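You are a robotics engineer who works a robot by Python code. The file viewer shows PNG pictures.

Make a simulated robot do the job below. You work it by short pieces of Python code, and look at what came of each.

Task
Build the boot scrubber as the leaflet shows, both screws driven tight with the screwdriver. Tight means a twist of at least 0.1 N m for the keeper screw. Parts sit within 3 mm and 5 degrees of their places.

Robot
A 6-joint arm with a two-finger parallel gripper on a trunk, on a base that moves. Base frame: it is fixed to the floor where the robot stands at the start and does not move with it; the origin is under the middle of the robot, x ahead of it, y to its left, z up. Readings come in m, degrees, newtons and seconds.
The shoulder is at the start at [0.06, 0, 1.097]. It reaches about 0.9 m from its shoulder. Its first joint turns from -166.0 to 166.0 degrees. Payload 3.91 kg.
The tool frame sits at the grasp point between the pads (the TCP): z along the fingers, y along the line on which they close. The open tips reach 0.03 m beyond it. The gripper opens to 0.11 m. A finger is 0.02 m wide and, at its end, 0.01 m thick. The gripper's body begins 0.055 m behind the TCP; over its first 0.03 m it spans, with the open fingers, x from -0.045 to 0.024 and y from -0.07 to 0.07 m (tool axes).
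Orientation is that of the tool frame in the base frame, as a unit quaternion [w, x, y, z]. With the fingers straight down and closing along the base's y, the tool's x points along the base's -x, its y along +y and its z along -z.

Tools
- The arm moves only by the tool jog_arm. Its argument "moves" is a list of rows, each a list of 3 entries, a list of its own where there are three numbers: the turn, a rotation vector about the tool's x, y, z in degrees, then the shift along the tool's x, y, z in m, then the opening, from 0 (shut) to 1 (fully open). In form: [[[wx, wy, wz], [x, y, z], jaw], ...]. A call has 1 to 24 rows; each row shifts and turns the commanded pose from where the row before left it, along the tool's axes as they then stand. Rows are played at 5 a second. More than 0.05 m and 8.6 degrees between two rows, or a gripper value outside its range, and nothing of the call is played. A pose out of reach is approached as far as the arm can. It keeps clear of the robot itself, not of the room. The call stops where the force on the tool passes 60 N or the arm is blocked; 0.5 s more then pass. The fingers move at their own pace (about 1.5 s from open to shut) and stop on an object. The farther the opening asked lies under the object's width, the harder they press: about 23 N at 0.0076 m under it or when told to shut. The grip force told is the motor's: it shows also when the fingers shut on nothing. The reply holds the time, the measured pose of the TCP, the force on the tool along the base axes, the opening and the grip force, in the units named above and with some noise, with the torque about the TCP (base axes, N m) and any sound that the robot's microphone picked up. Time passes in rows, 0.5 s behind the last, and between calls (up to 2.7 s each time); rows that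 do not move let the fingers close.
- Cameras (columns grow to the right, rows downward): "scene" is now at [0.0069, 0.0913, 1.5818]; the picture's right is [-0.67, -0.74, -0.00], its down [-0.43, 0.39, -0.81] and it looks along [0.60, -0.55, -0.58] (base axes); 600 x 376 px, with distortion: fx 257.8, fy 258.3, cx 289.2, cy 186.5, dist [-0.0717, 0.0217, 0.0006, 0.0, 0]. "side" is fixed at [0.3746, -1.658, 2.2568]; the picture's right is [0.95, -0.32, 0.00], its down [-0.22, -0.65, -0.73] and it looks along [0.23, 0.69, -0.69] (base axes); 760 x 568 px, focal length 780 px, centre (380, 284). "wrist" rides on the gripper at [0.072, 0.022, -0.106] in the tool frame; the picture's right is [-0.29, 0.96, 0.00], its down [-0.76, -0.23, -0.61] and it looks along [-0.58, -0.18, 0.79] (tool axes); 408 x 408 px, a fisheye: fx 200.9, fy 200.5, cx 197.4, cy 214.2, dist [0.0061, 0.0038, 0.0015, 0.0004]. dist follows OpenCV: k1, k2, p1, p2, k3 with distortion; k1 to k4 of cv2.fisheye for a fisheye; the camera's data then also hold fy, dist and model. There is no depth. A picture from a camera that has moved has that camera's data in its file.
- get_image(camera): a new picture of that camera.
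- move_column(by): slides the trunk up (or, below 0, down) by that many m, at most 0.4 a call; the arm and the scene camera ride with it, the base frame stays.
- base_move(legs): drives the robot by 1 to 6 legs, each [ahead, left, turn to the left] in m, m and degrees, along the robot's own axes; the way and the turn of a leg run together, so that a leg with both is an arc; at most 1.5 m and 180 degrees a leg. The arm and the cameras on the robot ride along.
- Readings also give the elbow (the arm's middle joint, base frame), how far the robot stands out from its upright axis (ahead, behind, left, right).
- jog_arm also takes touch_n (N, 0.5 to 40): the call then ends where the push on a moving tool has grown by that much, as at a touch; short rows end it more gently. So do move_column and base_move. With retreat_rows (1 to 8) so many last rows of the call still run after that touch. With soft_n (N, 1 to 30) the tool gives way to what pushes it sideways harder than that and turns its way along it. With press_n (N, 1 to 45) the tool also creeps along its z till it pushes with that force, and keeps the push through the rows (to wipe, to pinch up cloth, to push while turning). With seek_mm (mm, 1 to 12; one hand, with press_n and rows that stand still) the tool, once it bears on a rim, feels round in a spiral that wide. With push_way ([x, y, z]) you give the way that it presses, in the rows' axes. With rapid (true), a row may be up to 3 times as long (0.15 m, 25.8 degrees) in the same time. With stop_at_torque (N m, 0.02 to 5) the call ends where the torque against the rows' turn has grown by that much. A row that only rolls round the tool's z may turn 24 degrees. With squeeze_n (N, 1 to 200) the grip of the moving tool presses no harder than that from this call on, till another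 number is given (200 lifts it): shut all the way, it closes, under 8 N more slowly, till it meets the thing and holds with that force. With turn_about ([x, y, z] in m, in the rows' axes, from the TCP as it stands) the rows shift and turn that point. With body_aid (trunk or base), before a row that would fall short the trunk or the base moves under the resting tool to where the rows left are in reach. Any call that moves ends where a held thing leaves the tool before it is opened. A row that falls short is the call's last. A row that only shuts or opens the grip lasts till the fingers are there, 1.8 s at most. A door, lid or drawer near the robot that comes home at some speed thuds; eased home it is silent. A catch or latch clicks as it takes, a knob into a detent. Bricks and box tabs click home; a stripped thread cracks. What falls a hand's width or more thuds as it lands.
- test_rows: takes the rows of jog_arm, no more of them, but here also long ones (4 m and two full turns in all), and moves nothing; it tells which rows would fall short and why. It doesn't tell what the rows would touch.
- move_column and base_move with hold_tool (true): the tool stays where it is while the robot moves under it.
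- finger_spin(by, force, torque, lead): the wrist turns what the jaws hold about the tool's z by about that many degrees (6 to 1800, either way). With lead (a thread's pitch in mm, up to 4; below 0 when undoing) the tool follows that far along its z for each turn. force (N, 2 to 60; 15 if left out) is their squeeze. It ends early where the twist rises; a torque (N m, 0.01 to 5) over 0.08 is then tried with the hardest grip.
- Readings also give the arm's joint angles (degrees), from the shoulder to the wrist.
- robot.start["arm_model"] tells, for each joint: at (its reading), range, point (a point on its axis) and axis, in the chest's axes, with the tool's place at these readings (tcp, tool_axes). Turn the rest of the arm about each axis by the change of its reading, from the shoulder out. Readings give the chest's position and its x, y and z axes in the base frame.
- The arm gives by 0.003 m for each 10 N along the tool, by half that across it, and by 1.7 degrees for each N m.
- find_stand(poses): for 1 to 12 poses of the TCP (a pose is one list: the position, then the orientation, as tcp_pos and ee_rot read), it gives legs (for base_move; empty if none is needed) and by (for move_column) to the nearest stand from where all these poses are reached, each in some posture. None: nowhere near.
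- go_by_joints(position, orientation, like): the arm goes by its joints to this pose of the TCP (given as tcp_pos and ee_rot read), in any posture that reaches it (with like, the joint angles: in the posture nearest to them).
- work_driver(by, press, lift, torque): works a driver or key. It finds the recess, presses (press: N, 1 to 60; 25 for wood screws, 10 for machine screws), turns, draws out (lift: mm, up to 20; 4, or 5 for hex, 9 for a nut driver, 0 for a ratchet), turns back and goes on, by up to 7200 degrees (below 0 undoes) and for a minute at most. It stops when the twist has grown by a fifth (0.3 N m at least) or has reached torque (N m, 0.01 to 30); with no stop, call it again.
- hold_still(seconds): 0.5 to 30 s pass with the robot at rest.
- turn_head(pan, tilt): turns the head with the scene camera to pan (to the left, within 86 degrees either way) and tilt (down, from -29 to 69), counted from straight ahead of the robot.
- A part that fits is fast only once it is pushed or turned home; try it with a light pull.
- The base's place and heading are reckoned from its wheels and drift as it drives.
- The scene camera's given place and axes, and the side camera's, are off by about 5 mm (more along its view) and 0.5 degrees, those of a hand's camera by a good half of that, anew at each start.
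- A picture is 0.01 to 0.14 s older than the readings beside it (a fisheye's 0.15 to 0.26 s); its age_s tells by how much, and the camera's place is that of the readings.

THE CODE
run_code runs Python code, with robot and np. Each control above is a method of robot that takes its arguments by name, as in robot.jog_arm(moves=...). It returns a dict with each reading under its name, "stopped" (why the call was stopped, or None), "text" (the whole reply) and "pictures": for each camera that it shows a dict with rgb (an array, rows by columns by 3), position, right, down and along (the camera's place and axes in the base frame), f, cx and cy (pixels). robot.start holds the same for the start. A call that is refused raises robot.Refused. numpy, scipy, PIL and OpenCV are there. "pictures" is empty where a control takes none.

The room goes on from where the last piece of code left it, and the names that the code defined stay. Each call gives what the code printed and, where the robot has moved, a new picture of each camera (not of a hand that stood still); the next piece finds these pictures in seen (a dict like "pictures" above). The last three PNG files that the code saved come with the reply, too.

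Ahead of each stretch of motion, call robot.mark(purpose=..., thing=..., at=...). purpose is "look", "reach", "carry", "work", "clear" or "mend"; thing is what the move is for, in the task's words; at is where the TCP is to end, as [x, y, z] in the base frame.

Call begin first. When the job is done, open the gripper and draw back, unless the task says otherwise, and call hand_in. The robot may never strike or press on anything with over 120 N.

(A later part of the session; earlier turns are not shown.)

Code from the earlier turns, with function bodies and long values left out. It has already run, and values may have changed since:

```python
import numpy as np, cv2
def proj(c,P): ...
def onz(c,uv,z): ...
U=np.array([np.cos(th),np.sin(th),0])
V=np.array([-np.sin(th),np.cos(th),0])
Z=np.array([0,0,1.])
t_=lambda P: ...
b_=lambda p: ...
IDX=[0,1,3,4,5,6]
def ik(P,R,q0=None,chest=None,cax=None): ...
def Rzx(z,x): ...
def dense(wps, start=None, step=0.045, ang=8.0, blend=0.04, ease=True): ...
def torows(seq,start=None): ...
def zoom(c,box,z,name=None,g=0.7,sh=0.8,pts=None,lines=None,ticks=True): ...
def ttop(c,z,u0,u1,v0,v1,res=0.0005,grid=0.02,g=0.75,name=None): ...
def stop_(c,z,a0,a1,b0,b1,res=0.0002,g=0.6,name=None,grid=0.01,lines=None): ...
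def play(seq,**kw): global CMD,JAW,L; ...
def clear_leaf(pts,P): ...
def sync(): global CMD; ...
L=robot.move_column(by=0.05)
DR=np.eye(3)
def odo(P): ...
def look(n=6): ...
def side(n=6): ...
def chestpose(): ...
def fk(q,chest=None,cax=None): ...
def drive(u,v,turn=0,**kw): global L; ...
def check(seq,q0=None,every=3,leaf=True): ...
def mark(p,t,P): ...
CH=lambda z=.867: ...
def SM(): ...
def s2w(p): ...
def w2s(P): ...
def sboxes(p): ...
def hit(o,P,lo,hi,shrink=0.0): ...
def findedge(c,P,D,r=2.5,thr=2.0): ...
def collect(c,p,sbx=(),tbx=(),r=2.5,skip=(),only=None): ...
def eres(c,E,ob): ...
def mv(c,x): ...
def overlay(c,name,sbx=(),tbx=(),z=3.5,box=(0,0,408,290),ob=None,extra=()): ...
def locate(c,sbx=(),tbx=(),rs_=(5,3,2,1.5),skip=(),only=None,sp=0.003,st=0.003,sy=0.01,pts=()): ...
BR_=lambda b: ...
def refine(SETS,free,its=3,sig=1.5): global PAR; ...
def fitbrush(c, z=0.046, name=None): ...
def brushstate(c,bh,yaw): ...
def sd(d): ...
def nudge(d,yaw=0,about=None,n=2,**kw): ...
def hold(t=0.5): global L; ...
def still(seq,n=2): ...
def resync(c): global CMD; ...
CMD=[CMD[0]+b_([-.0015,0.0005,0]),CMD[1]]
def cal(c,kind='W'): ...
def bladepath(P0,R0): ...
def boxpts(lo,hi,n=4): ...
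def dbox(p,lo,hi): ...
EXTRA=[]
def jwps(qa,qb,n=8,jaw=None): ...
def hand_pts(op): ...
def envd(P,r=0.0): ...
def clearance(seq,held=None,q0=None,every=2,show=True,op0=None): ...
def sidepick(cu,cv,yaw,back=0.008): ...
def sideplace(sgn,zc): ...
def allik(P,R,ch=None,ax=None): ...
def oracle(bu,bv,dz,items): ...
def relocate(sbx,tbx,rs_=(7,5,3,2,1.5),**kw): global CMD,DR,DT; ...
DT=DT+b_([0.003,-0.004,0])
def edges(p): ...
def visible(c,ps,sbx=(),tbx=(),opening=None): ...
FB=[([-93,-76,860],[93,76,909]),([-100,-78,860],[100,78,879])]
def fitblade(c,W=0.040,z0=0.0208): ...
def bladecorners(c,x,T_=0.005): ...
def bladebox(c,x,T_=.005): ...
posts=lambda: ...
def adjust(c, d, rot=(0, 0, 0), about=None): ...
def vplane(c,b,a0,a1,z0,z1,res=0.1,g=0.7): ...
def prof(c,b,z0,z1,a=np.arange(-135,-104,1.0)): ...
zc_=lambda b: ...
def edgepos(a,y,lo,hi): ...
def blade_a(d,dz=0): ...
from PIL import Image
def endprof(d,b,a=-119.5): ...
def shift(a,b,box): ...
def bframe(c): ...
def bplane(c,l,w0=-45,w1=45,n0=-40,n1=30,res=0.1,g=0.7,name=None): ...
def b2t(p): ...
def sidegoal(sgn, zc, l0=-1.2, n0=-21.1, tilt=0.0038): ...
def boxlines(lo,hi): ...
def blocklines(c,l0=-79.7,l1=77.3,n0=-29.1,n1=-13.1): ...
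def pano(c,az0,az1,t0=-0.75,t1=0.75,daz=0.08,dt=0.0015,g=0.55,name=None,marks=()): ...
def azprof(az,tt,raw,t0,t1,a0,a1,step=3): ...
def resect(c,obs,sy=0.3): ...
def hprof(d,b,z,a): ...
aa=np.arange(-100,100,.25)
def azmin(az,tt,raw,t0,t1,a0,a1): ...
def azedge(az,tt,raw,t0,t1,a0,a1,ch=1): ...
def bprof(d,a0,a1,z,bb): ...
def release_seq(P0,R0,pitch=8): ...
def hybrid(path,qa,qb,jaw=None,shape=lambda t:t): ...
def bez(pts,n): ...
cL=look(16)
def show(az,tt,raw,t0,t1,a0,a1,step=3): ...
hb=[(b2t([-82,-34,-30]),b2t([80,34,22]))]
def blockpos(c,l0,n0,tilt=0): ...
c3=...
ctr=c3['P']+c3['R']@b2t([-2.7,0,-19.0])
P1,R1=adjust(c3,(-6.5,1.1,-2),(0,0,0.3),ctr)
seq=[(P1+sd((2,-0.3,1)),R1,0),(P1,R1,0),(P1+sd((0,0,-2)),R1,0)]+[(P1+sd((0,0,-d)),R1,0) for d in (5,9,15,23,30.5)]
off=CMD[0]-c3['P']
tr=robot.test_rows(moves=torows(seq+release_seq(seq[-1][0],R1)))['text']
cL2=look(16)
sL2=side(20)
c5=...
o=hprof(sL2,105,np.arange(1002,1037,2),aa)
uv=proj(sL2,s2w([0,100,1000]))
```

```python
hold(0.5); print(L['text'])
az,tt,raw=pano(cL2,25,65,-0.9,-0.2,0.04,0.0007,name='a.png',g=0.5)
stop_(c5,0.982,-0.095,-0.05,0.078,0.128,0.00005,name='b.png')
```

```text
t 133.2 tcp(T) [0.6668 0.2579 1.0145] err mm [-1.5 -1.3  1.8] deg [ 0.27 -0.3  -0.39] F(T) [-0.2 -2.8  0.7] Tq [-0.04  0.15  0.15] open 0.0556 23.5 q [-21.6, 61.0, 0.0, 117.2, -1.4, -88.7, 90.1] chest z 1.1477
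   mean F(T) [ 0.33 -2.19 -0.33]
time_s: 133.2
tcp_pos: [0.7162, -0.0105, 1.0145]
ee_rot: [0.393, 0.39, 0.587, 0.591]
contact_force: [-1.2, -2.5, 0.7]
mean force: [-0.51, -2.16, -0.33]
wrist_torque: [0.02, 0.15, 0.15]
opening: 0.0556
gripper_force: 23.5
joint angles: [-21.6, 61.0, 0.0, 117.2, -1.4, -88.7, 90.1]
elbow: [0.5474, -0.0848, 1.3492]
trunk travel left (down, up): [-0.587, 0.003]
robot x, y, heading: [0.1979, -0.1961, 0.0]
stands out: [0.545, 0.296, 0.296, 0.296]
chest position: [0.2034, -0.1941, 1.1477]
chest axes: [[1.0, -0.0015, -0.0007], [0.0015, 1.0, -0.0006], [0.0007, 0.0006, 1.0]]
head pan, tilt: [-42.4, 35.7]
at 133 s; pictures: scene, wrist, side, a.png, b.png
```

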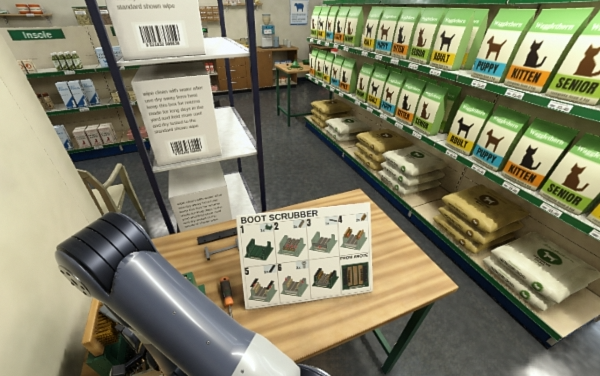

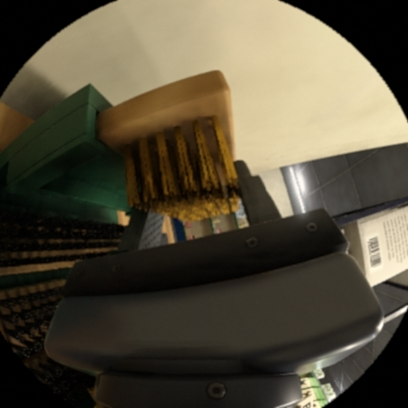

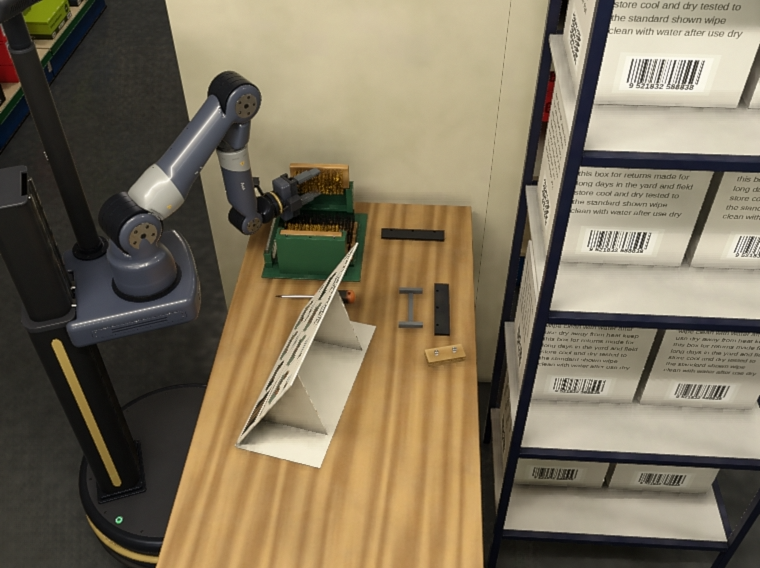

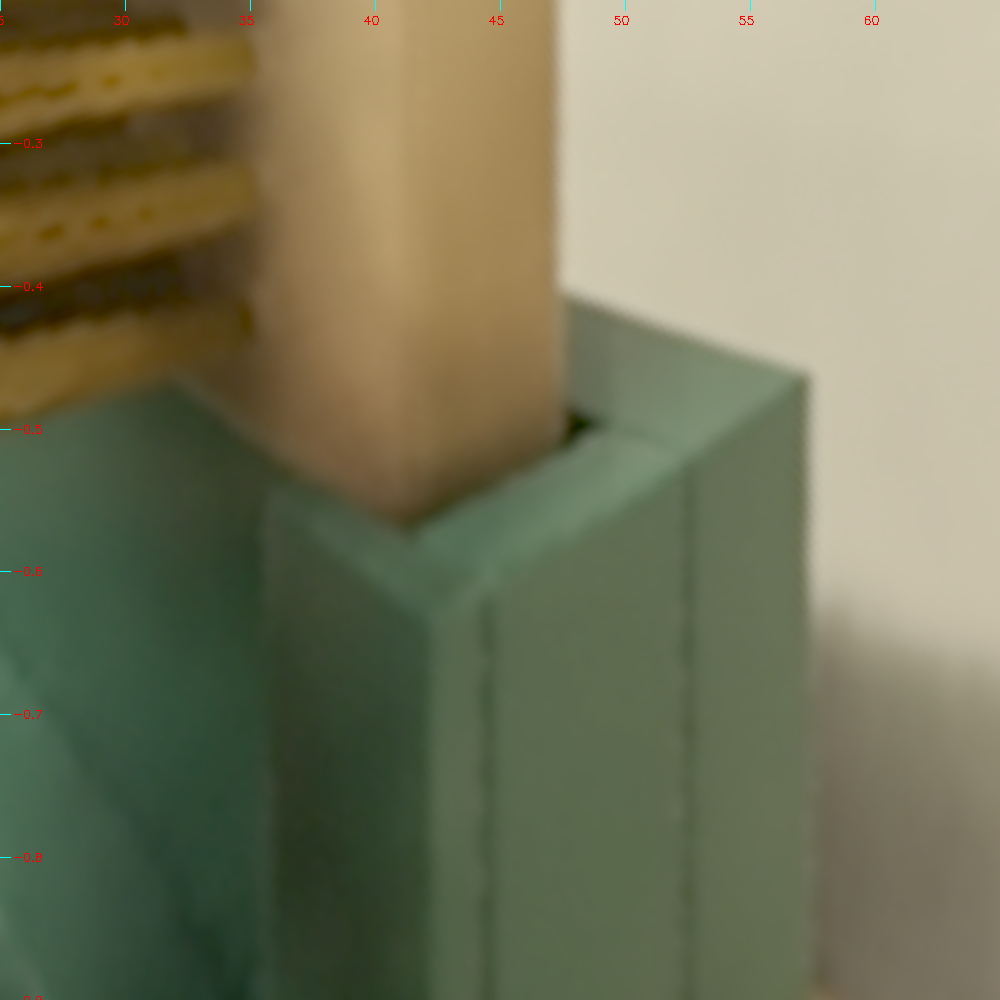

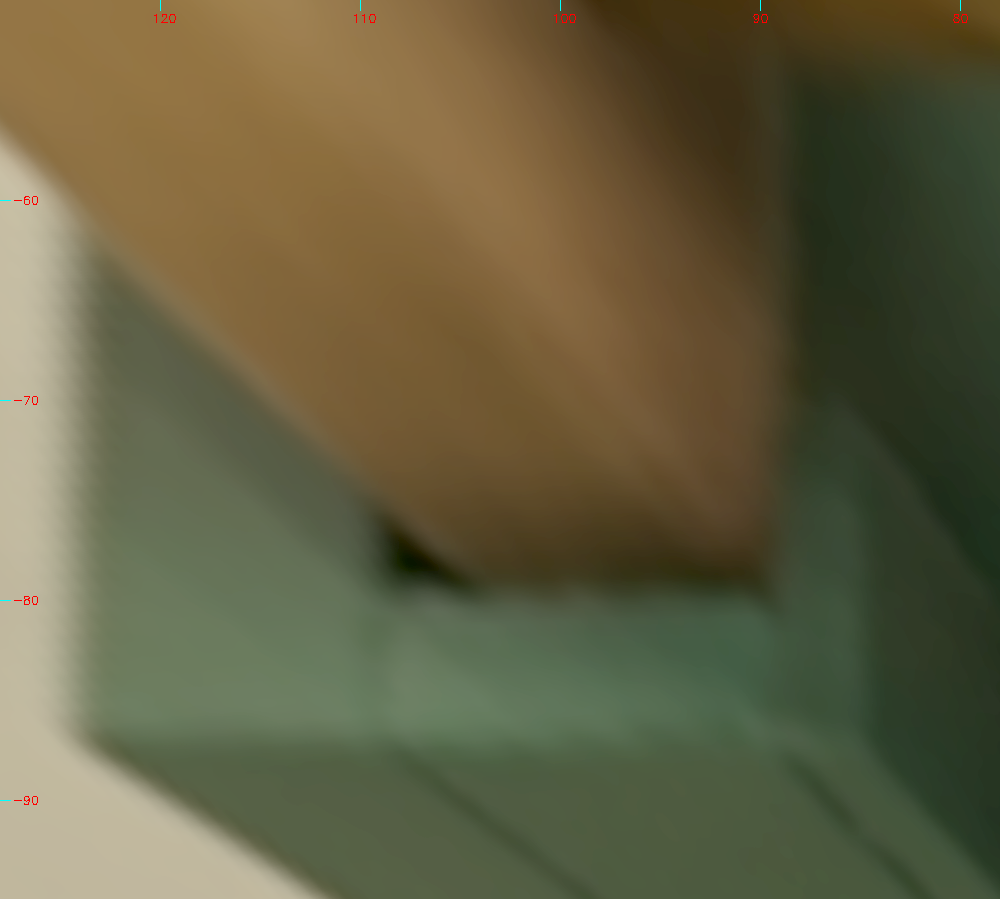

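```python
P1,R1=adjust(c5,(0.2,-1.0,0),(0,0,0.1),c5['P']+c5['R']@b2t([-2.7,0,-19.0]))
seq=[(P1,R1,0)]+[(P1+sd((0,0,-d)),R1,0) for d in (2,5,10,16,22.5)]
play(seq,touch_n=6)
```

```text
t 134.9 tcp(T) [0.6664 0.2565 0.9913] err mm [-2.2 -1.7  1.1] deg [-0.13 -0.22 -0.08] F(T) [ 0.  -1.4 -1.3] Tq [-0.08  0.06 -0.06] open 0.0556 23.0 q [-21.1, 65.2, 0.0, 115.5, -2.2, -91.0, 89.8] chest z 1.1476
at 135 s; pictures: scene, wrist, side
```

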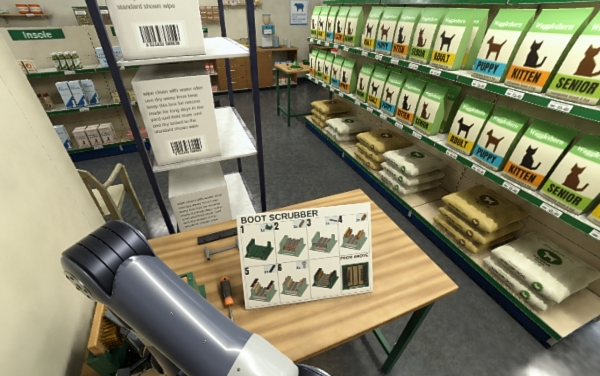

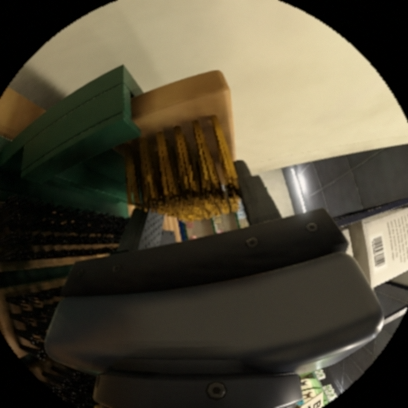

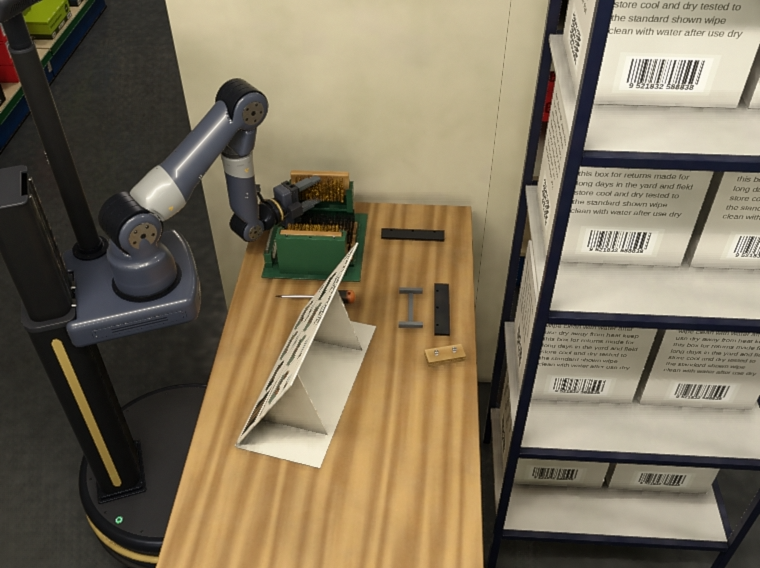

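```python
seq=release_seq(CMD[0]+sd((0,-0.5,0)),CMD[1])
for k,da in zip(range(6,10),(-1,-3,-5,-7)): seq[k]=(seq[k][0]+sd((da,0,0)),seq[k][1],seq[k][2])
off=CMD[0]-s2w(w2s(c5['P'])+[0.2,-1,-22.5])
clearance([(p-off,r,j) for p,r,j in seq],op0=0.056,every=1)
tr=robot.test_rows(moves=torows(seq))['text']; print(tr)
if 'every row' in tr:
    mark('clear','side brush',seq[-1][0]); play(seq)
    s=side(10); uv=proj(s,s2w([0,100,970]))
    f1=zoom(s,(uv[0]-45,uv[1]-32,uv[0]+45,uv[1]+25),11,'a.png')
    c=look(10); zoom(c,(0,0,408,408),2.5,'w.png',g=0.55)
```

```text
0 [0.673 0.255 0.991] [-20.  65. 115.  -3. -90.  90.] e0 {'scr': 3}
1 [0.673 0.255 0.991] [-20.  65. 115.  -3. -90.  90.] e0 {'scr': 3}
2 [0.673 0.255 0.991] [-20.  65. 115.  -3. -89.  90.] e0 {'scr': 3}
3 [0.673 0.255 0.99 ] [-20.  63. 116.  -3. -86.  90.] e0 {'scr': 3}
4 [0.673 0.255 0.988] [-20.  62. 116.  -3. -83.  90.] e0 {'scr': 7}
5 [0.673 0.255 0.987] [-20.  60. 117.  -3. -79.  90.] e0 {'scr': 5}
6 [0.666 0.25  0.988] [-20.  60. 118.  -3. -81.  90.] e0 {'scr': 4}
7 [0.657 0.243 0.99 ] [-20.  60. 120.  -3. -83.  90.] e0 {'scr': 6}
8 [0.647 0.234 0.991] [-20.  60. 123.  -3. -85.  90.] e0 {'scr': 8}
9 [0.635 0.224 0.993] [-21.  60. 125.  -3. -88.  90.] e0 {'scr': 9}
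worst {'scr': 3, 'tab': 61, 'wall': 160, 'leaf': 211, 'chest': 66}
every row is in reach
t 137.6 tcp(T) [0.6279 0.2242 0.9932] err mm [-2.7 -2.4  1.1] deg [ 0.29 -0.33 -0.08] F(T) [ 0.4  0.6 -0.4] Tq [ 0.   -0.03 -0.01] open 0.11 0.1 q [-21.6, 60.6, 0.0, 125.8, -1.7, -89.0, 89.8] chest z 1.1477
at 138 s; pictures: scene, wrist, side, a.png, w.png
```

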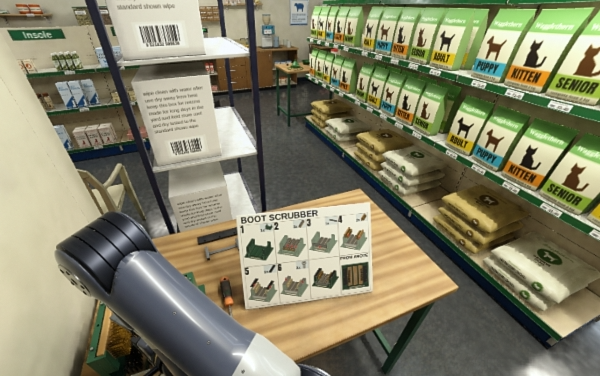

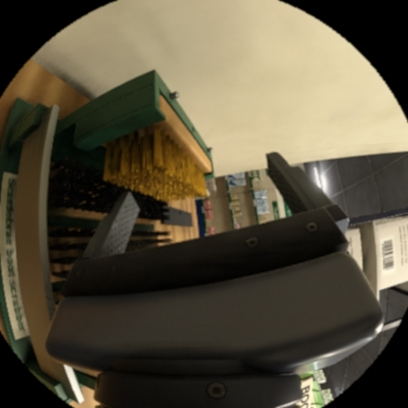

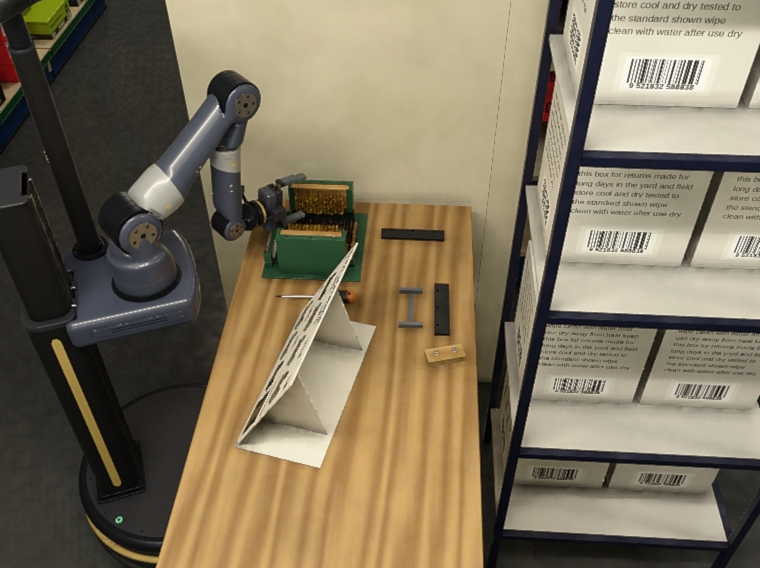

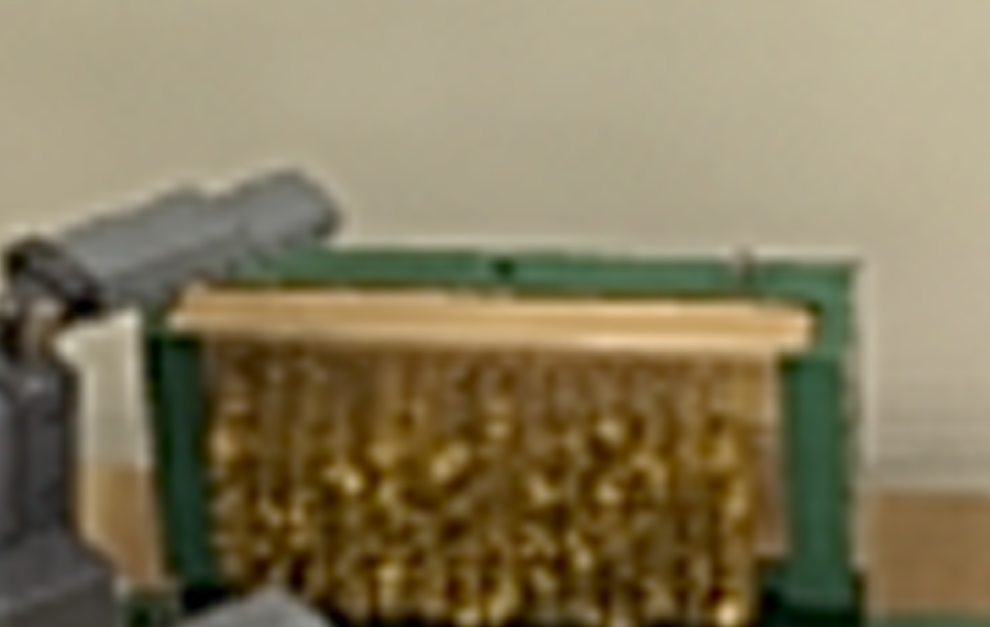

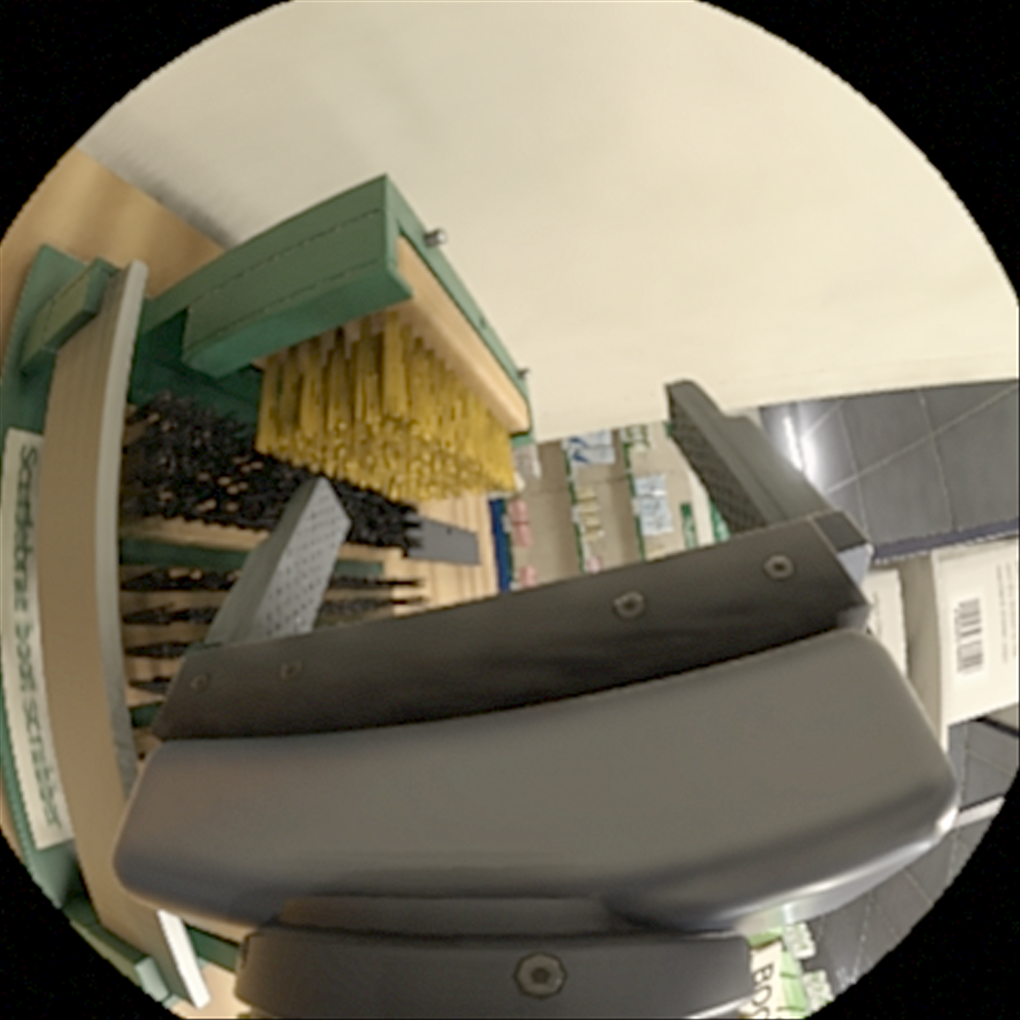

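```python
EXTRA+= [([-68,58,919],[68,91,978]),([-79,90,914],[79,107,982])]
ch,ax=chestpose(); print('chest T',t_(ch), t_(ax[:,0]))
def tryposes(du,dv):
    c2=ch+U*du+V*dv
    def drv(al,tip=(0.606,-0.007,0.857),Lp=0.175):
        z=-U*np.cos(np.radians(al))-Z*np.sin(np.radians(al)); return b_(tip)-z*Lp,z
    Ps={'kA':(b_([0.96,0.255,0.884]),Rzx(-Z,-U)),'kB':(b_([1.028,-0.04,0.884]),Rzx(-Z,V)),'pL':(s2w([12,106,1013]),Rzx(-Z,-U)),'pR':(s2w([12,-106,1013]),Rzx(-Z,-U)),
        's1':(b_([1.016,-0.192,0.90]),Rzx(-Z,-U)),'s2':(b_([1.058,-0.181,0.90]),Rzx(-Z,-U)),'dL':(s2w([0,116,1170]),Rzx(-Z,-U)),'dR':(s2w([0,-116,1170]),Rzx(-Z,-U))}
    for al in (30,45,60):
        p,z=drv(al); Ps['dr%d'%al]=(p,Rzx(z,Z))
        Ps['g%d'%al]=(b_([0.78,-0.01,0.867]),Rzx(z,Z))
    for k,(p,r) in Ps.items():
        q,e=ik(p,r,[-10,50,0,80,0,60,0],c2,ax); P,_,pts=fk(q,c2,ax)
        print(k,q.round(0)[IDX],'e%.0f'%e,'leaf',round(clear_leaf(pts,P),3))
tryposes(0.115,0.07)
```

```text
chest T [ 0.2593 -0.1036  1.1477] [ 0.9284  0.3716 -0.0007]
kA [-5. 70. 54.  0. 56. 27.] e0 leaf 0.285
kB [25. 71. 52.  0. 57. 87.] e0 leaf 0.113
pL [-27.  35.  96.   0.  49.  49.] e0 leaf 0.399
pR [  1.  21. 119.   0.  39.  21.] e0 leaf 0.217
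s1 [ 39.  71.  48.   0.  61. -17.] e0 leaf 0.107
s2 [ 37.  78.  34.   0.  69. -15.] e0 leaf 0.1
dL [-29.  22.  85.   0.  74.  51.] e0 leaf 0.405
dR [  2.   0. 109.   0.  71.  20.] e0 leaf 0.223
dr30 [21. 65. 76.  0. 99.  0.] e0 leaf 0.091
g30 [22. 78. 65.  0. 97.  0.] e0 leaf 0.08
dr45 [21. 50. 92.  0. 84.  0.] e0 leaf 0.08
g45 [22. 69. 76.  0. 80.  0.] e0 leaf 0.08
dr60 [ 21.  34. 107.   0.  69.   0.] e0 leaf 0.099
g60 [22. 61. 88.  0. 61.  0.] e0 leaf 0.075
at 138 s; pictures: none, as the robot has not moved
```

```python
sync(); P0,R0=CMD; P0=P0+sd((4,2,0)); CMD[0]=P0
q0,_=ik(P0,R0)
Rk=Rzx(-Z,-U); Pk=b_([0.82,0.185,1.05])
P1=P0+Z*0.075; q1,_=ik(P1,R0,q0); q2,e=ik(Pk,Rk,[-10,40,0,90,0,50,30]); print(q1.round(0),q2.round(0),e)
path=bez([P1,P1+Z*0.035,b_([0.76,0.20,1.10]),Pk],14)
hy=hybrid(path,q1,q2)
hy=[(p,r,1.0-0.45*(i+1)/len(hy),b) for i,(p,r,_,b) in enumerate(hy)]
seq=dense([(P1,R0,1.0,0.02)]+hy,step=0.045,ang=8)
print(len(seq)); q=clearance(seq,every=1)
print(robot.test_rows(moves=torows(seq[:24]))['text'])
```

```text
[-21.  43.   0. 130.  -2. -76.  90.] [-6. 51.  0. 59.  0. 70. 28.] 4.0356542959874434e-13
16
0 [0.632 0.226 1.016] [-21.  56. 127.  -2. -85.  90.] e0 {'scr': 9}
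1 [0.632 0.226 1.059] [-21.  46. 129.  -2. -78.  90.] e0 {'scr': 16}
2 [0.639 0.225 1.08 ] [-21.  38. 129.  -2. -66.  86.] e0 {'scr': 39}
3 [0.655 0.221 1.088] [-19.  32. 127.  -2. -53.  81.] e0 {}
4 [0.672 0.218 1.09 ] [-18.  29. 124.  -2. -41.  75.] e0 {}
5 [0.689 0.214 1.091] [-16.  27. 120.  -1. -29.  70.] e0 {}
6 [0.705 0.211 1.091] [-15.  26. 116.  -2. -18.  66.] e0 {}
7 [0.72  0.208 1.089] [-14.  26. 111.  -3.  -6.  62.] e0 {}
8 [0.736 0.204 1.086] [-12.  27. 105.   1.   4.  54.] e0 {}
9 [0.75  0.201 1.083] [-11.  29.  99.  -1.  15.  51.] e0 {}
10 [0.764 0.198 1.079] [-10.  32.  93.  -0.  25.  46.] e0 {}
11 [0.778 0.195 1.074] [-9. 35. 86. -0. 36. 42.] e0 {}
12 [0.791 0.192 1.068] [-8. 39. 79. -0. 46. 38.] e0 {}
13 [0.803 0.189 1.061] [-7. 44. 71. -0. 56. 34.] e0 {}
14 [0.815 0.186 1.054] [-6. 49. 63.  0. 65. 30.] e0 {}
15 [0.82  0.185 1.05 ] [-6. 51. 59.  0. 70. 28.] e0 {}
worst {'scr': 9, 'tab': 91, 'wall': 182, 'leaf': 191, 'chest': 73}
every row is in reach
at 138 s; pictures: scene, wrist, side
```

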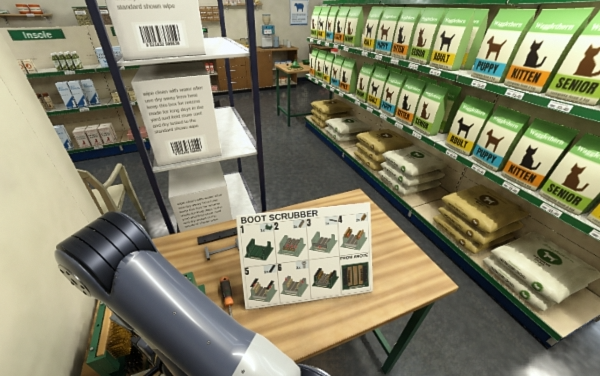

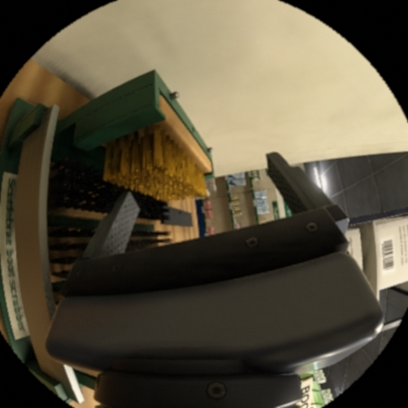

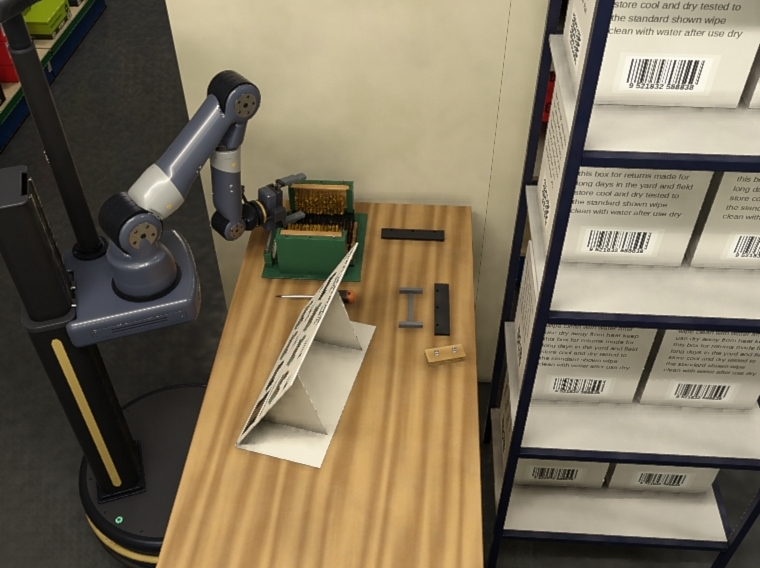

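```python
mark('reach','keeper',b_([0.96,0.255,0.884]))
play(still(seq,1))
cT=look(12); zoom(cT,(0,0,408,408),2.5,'w.png')
BB=[([-80,-107,914],[80,-56,982]),([-80,56,914],[80,107,982]),([-123,-100,877],[-116,100,918])]+FB
cT2=locate(cT,BB,(),rs_=(7,5,3,2,1.5),sp=0.006,sy=0.015)
overlay(cT2,'a.png',BB,z=3,box=(0,0,408,290))
```

```text
t 141.8 tcp(T) [0.8176 0.1831 1.0485] err mm [-2.4 -1.9 -1.5] deg [-0.04  0.22 -0.01] F(T) [-0.6  0.3 -0.3] Tq [ 0.01 -0.01 -0.02] open 0.0606 0.0 q [-5.9, 51.1, 0.0, 59.2, 0.1, 70.0, 27.6] chest z 1.1476
tool shift mm [ 3.62 -2.22  1.65] rot [-0.1   0.13 -0.38] n 67 med px 0.14
at 142 s; pictures: scene, wrist, side, w.png, a.png
```

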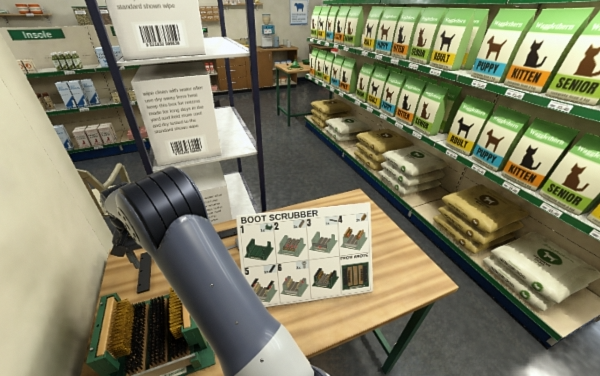

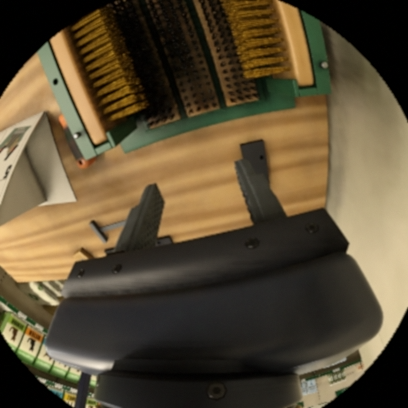

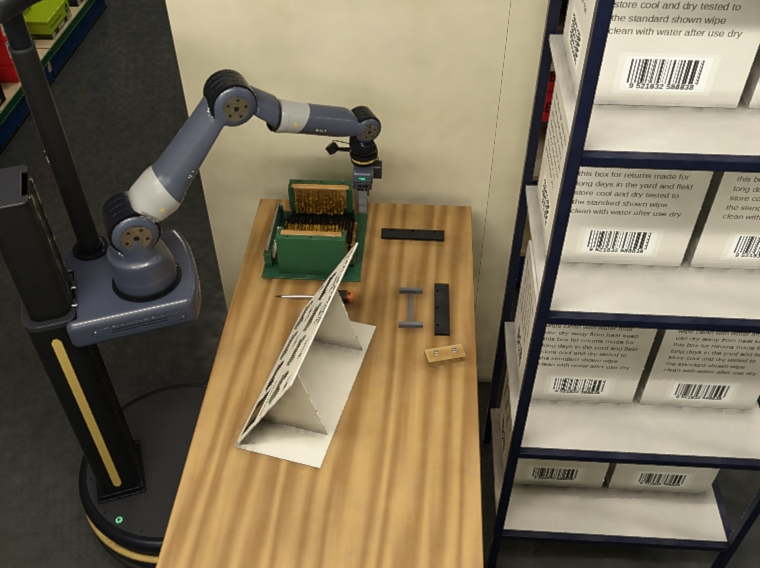

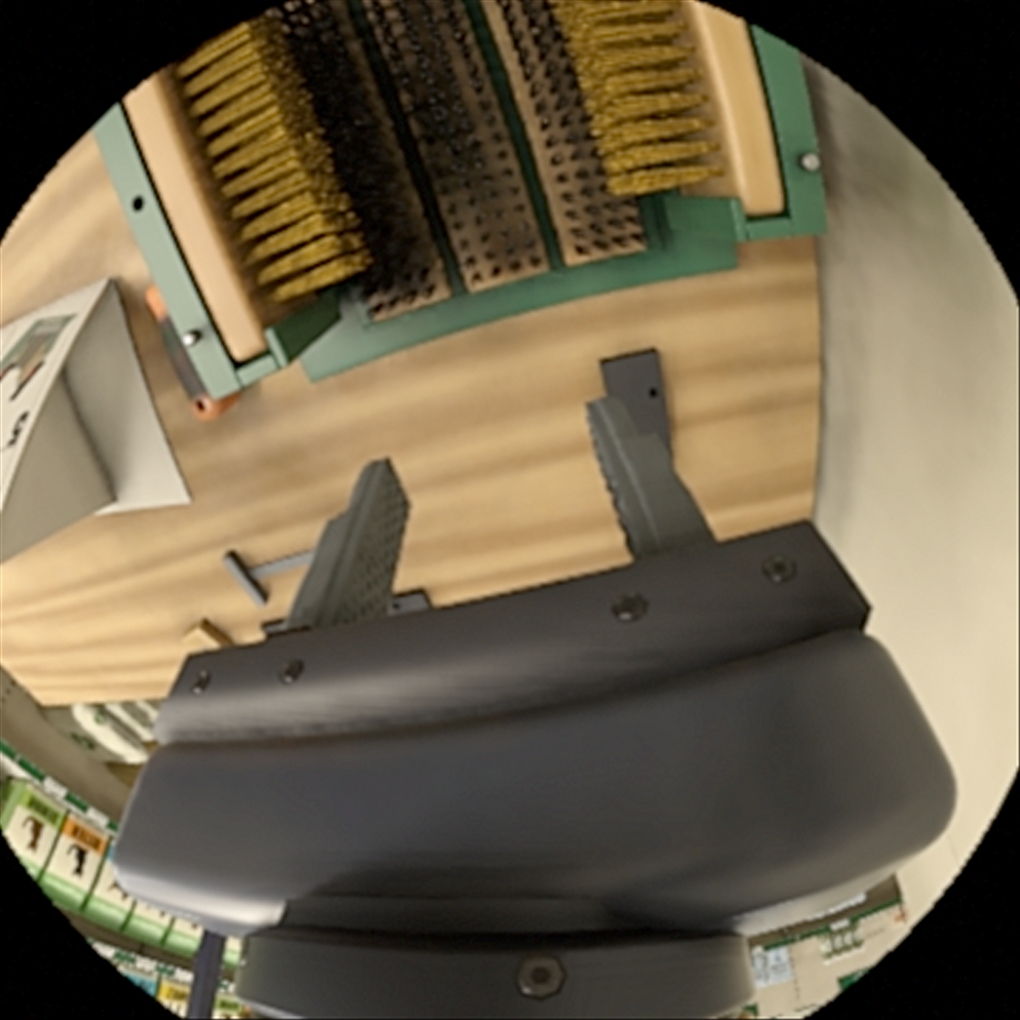

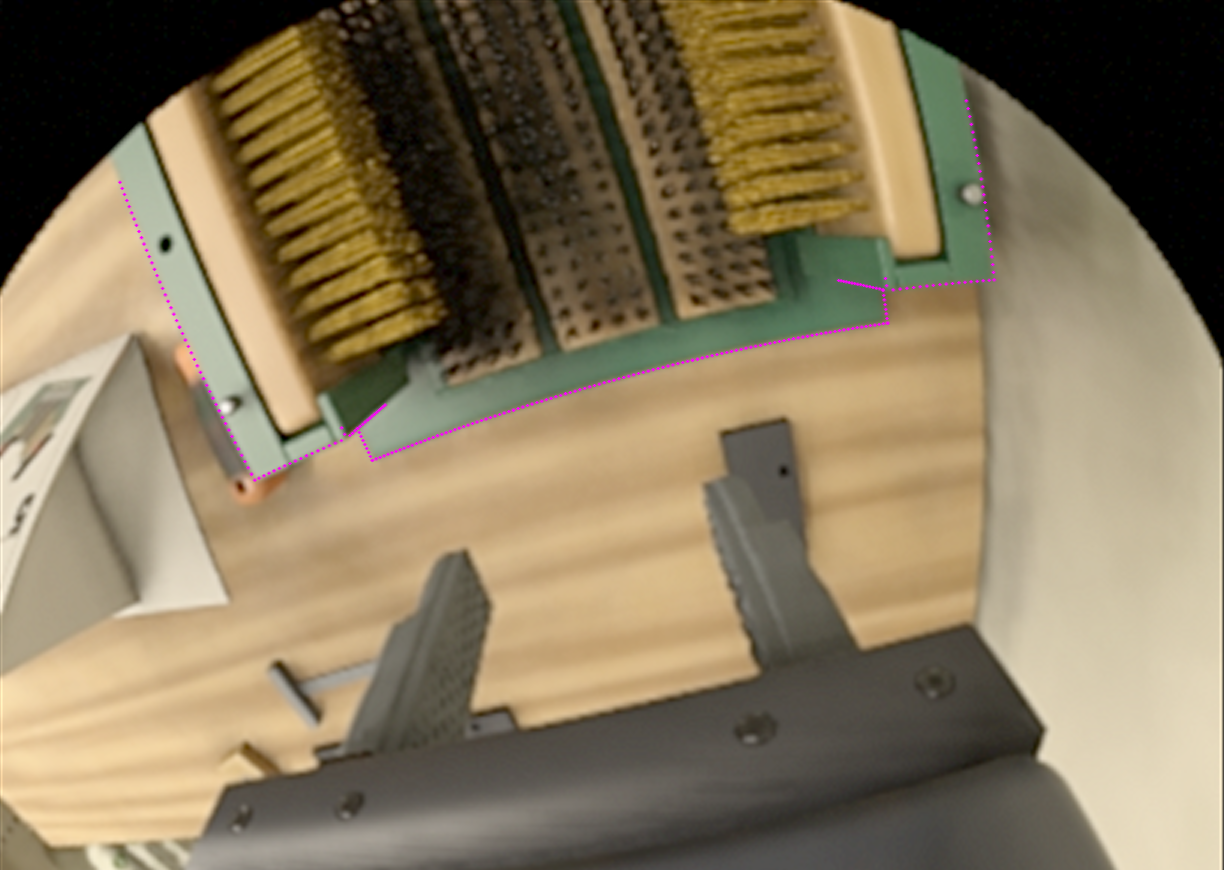

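```python
f1=stop_(cT2,0.982,-0.012,0.092,-0.130,-0.085,0.0001)
f2=stop_(cT2,0.982,-0.012,0.092,0.085,0.130,0.0001)
Image.fromarray(np.hstack([f2.img,f1.img])).save('a.png')
ttop(cT2,0.854,0.66,0.90,-0.24,0.06,0.0003,name='b.png')
print(w2s(cT2['position']))
s=side(10); uv=proj(s,b_([0.76,-0.1,0.95])); zoom(s,(uv[0]-70,uv[1]-60,uv[0]+60,uv[1]+90),7,'c.png')
```

```text
[  59.6387    4.2372 1157.0845]
at 142 s; pictures: a.png, b.png, c.png
```

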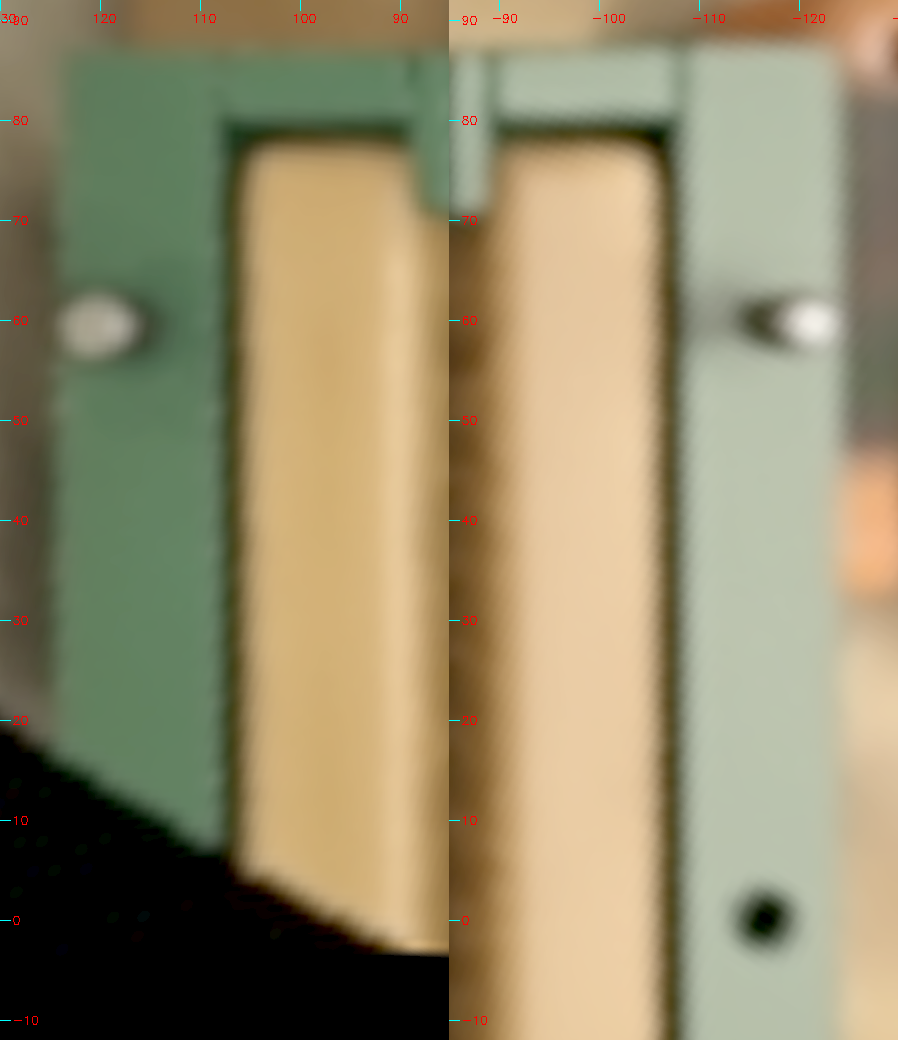

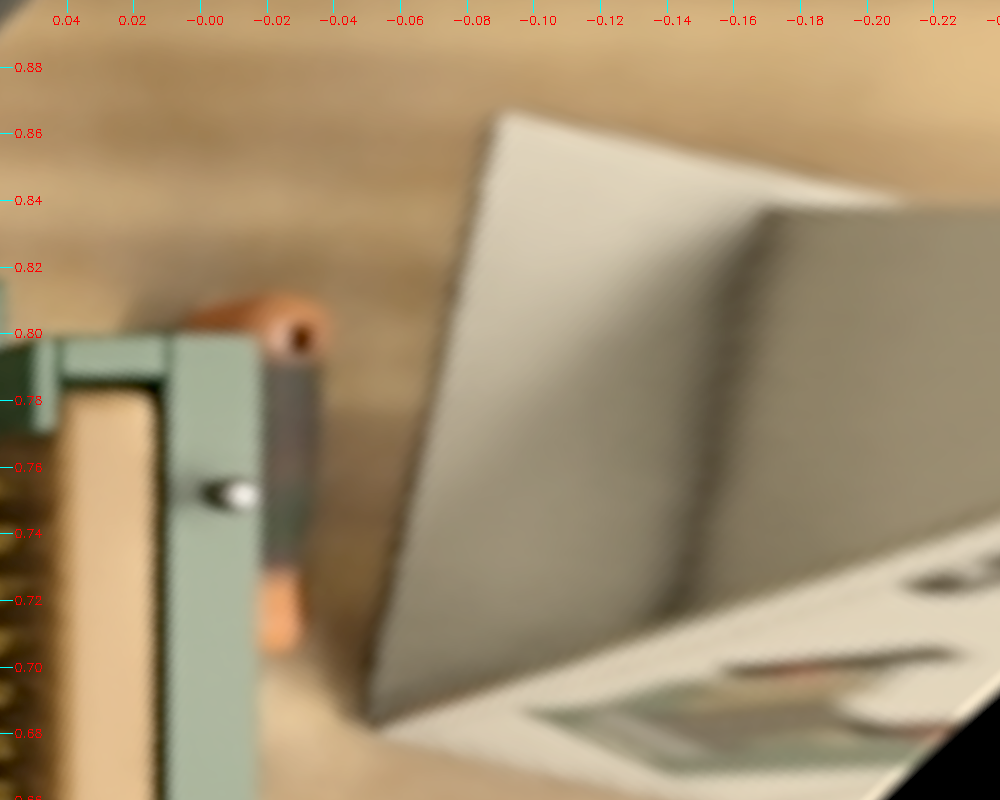

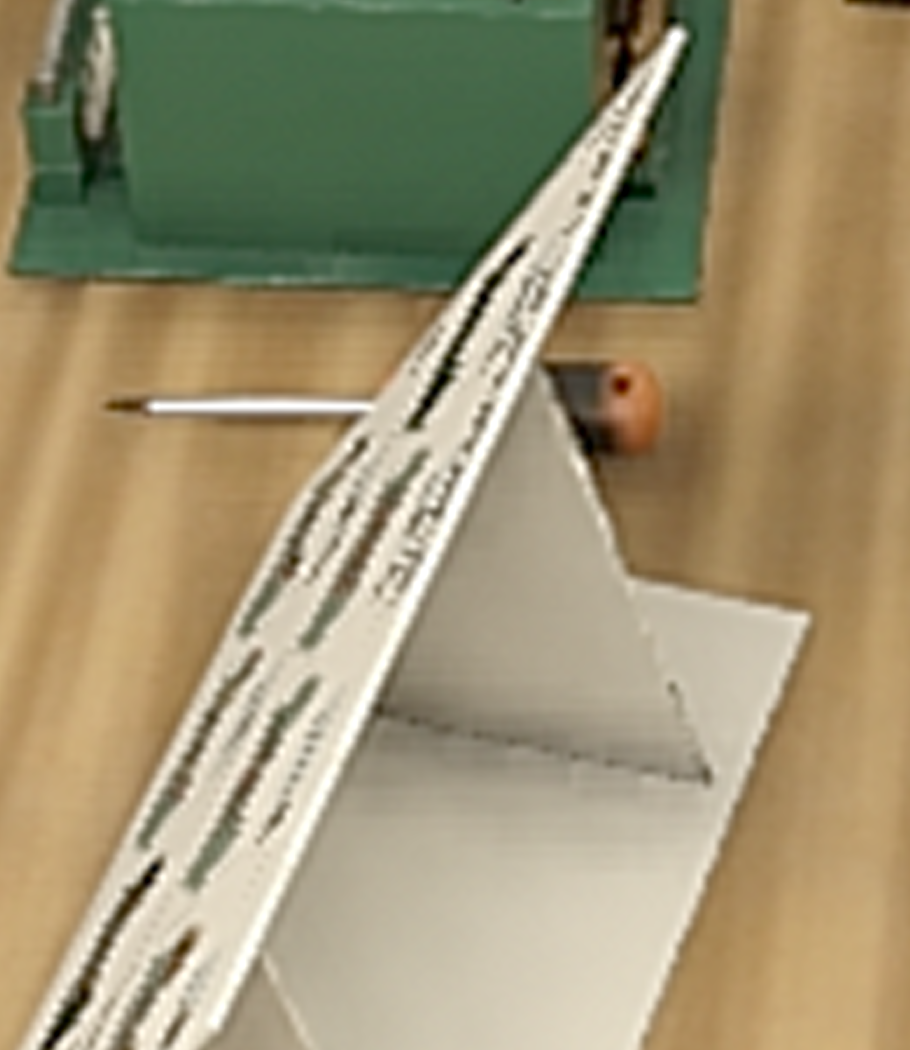

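```python
drive(0.375,-0.032)
c=look(12); zoom(c,(0,0,408,408),2.5,'w.png')
print(w2s(c['position']))
```

```text
t 143.4 tcp(T) [0.9338 0.2567 1.0489] err mm [0. 0. 0.] deg [0. 0. 0.] F(T) [ 0.5 -0.   0. ] Tq [ 0.03  0.   -0.02] open 0.0606 0.1 q [-5.9, 51.1, 0.0, 59.2, 0.1, 70.0, 27.6] chest z 1.1463
heading -0.2 chest [ 0.3762 -0.0307  1.1463]
[ 171.9293   77.3053 1155.0045]
at 143 s; pictures: scene, wrist, side, w.png
```

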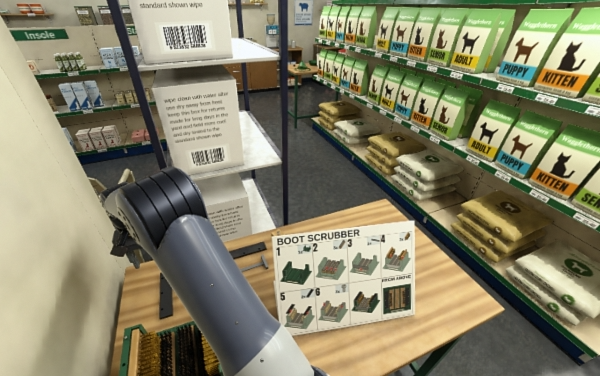

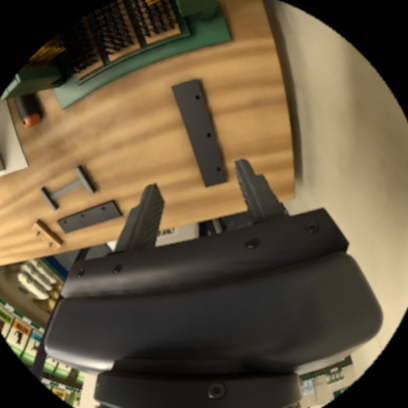

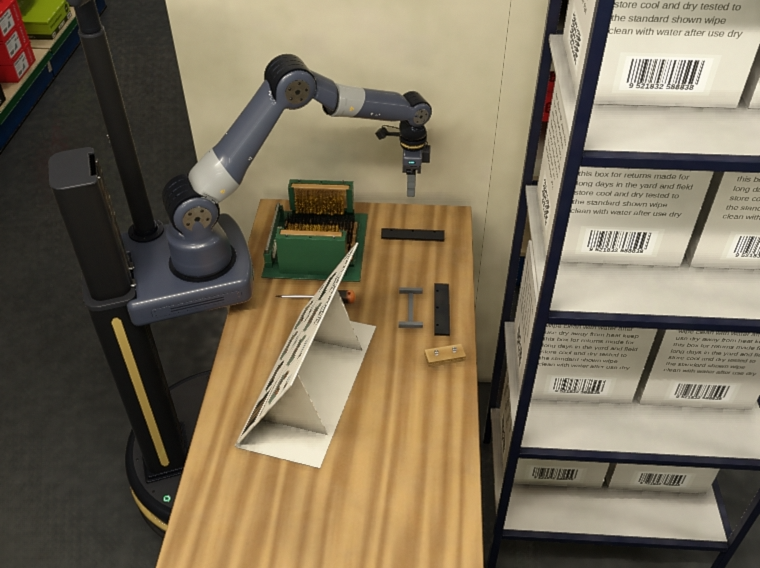

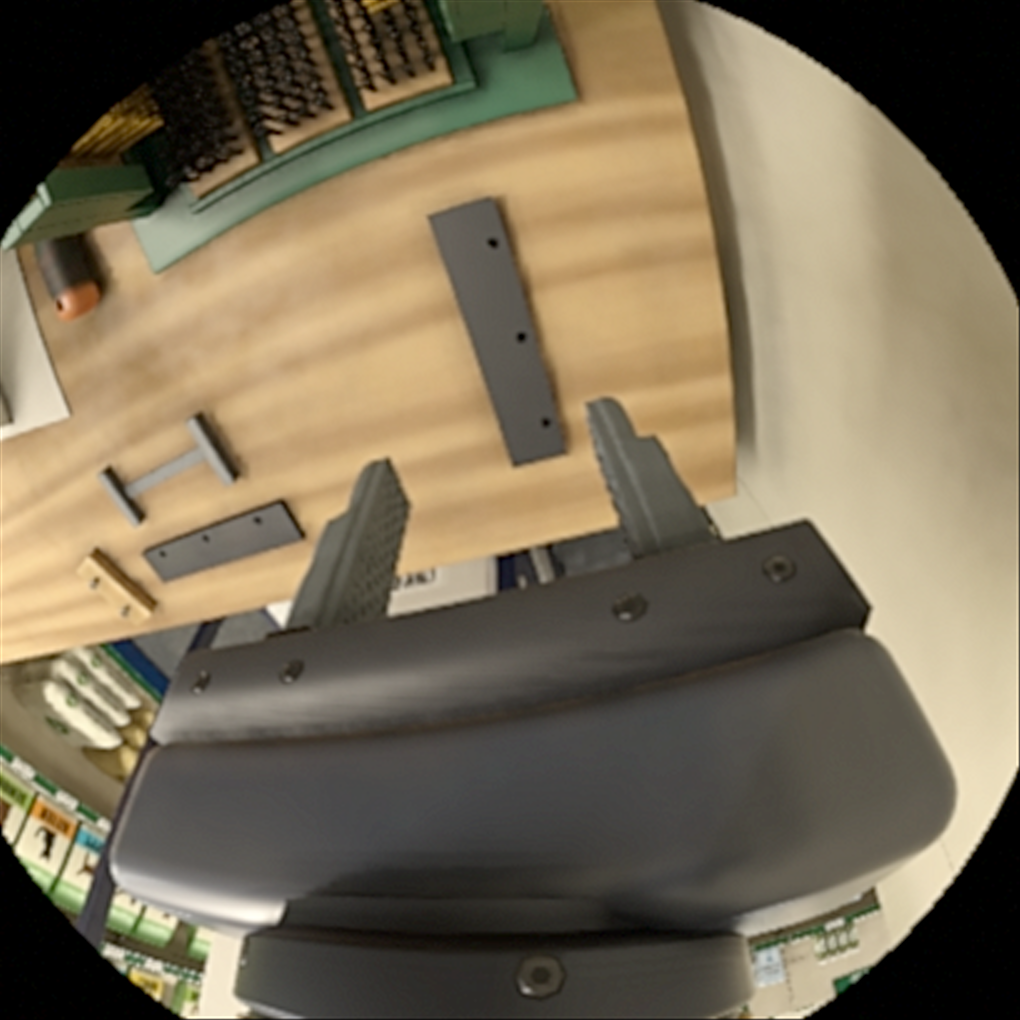

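```python
print(DR,DT)
cK=relocate(BB,())
overlay(cK,'a.png',BB,z=3,box=(0,0,408,290))
cK0=look(16); cK=locate(cK0,BB,(),rs_=(3,2,1.5))
def blob(c,P,r=4,dark=True):
    uv=proj(c,P); g=np.asarray(c['rgb'],float).mean(2); 
    for it in range(4):
        yy,xx=np.mgrid[int(uv[1])-r-2:int(uv[1])+r+3,int(uv[0])-r-2:int(uv[0])+r+3]; d=np.hypot(xx-uv[0],yy-uv[1]); v=g[yy,xx]
        bg=np.median(v[(d>r*.75)&(d<=r)]); w=np.maximum(((bg-v) if dark else (v-bg))-0.15*abs(bg-(v[d<=r].min() if dark else v[d<=r].max())),0)*(d<=r)
        uv=np.array([(xx*w).sum(),(yy*w).sum()])/w.sum()
    return uv
for nm,uvs in [('A',[(493/2.5,243/2.5),(521/2.5,337/2.5),(546/2.5,423/2.5)]),('B',[(258/2.5,521/2.5),(206/2.5,539/2.5),(163/2.5,554/2.5)])]:
    for uv in uvs:
        p=onz(cK,np.array(uv),0.858); print(nm,t_(onz(cK,blob(cK,p,3),0.858)))
ttop(cK,0.858,0.84,1.10,-0.24,0.32,0.0005,name='b.png')
```

```text
[[ 1.     -0.0016  0.    ]
 [ 0.0016  1.      0.    ]
 [ 0.      0.      1.    ]] [-0.0013  0.0011  0.    ]
tool shift mm [-0.31  7.72  3.48] rot [-0.95 -0.2   1.36] n 46 med px 0.09
tool shift mm [0.13 0.   3.27] rot [-0.94 -0.16  0.  ] n 45 med px 0.09
A [0.8834 0.2739 0.858 ]
A [0.9433 0.275  0.858 ]
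A [1.0033 0.2764 0.858 ]
B [1.0211 0.0403 0.858 ]
B [ 1.0238 -0.0216  0.858 ]
B [ 1.0253 -0.0831  0.858 ]
at 143 s; pictures: a.png, b.png
```

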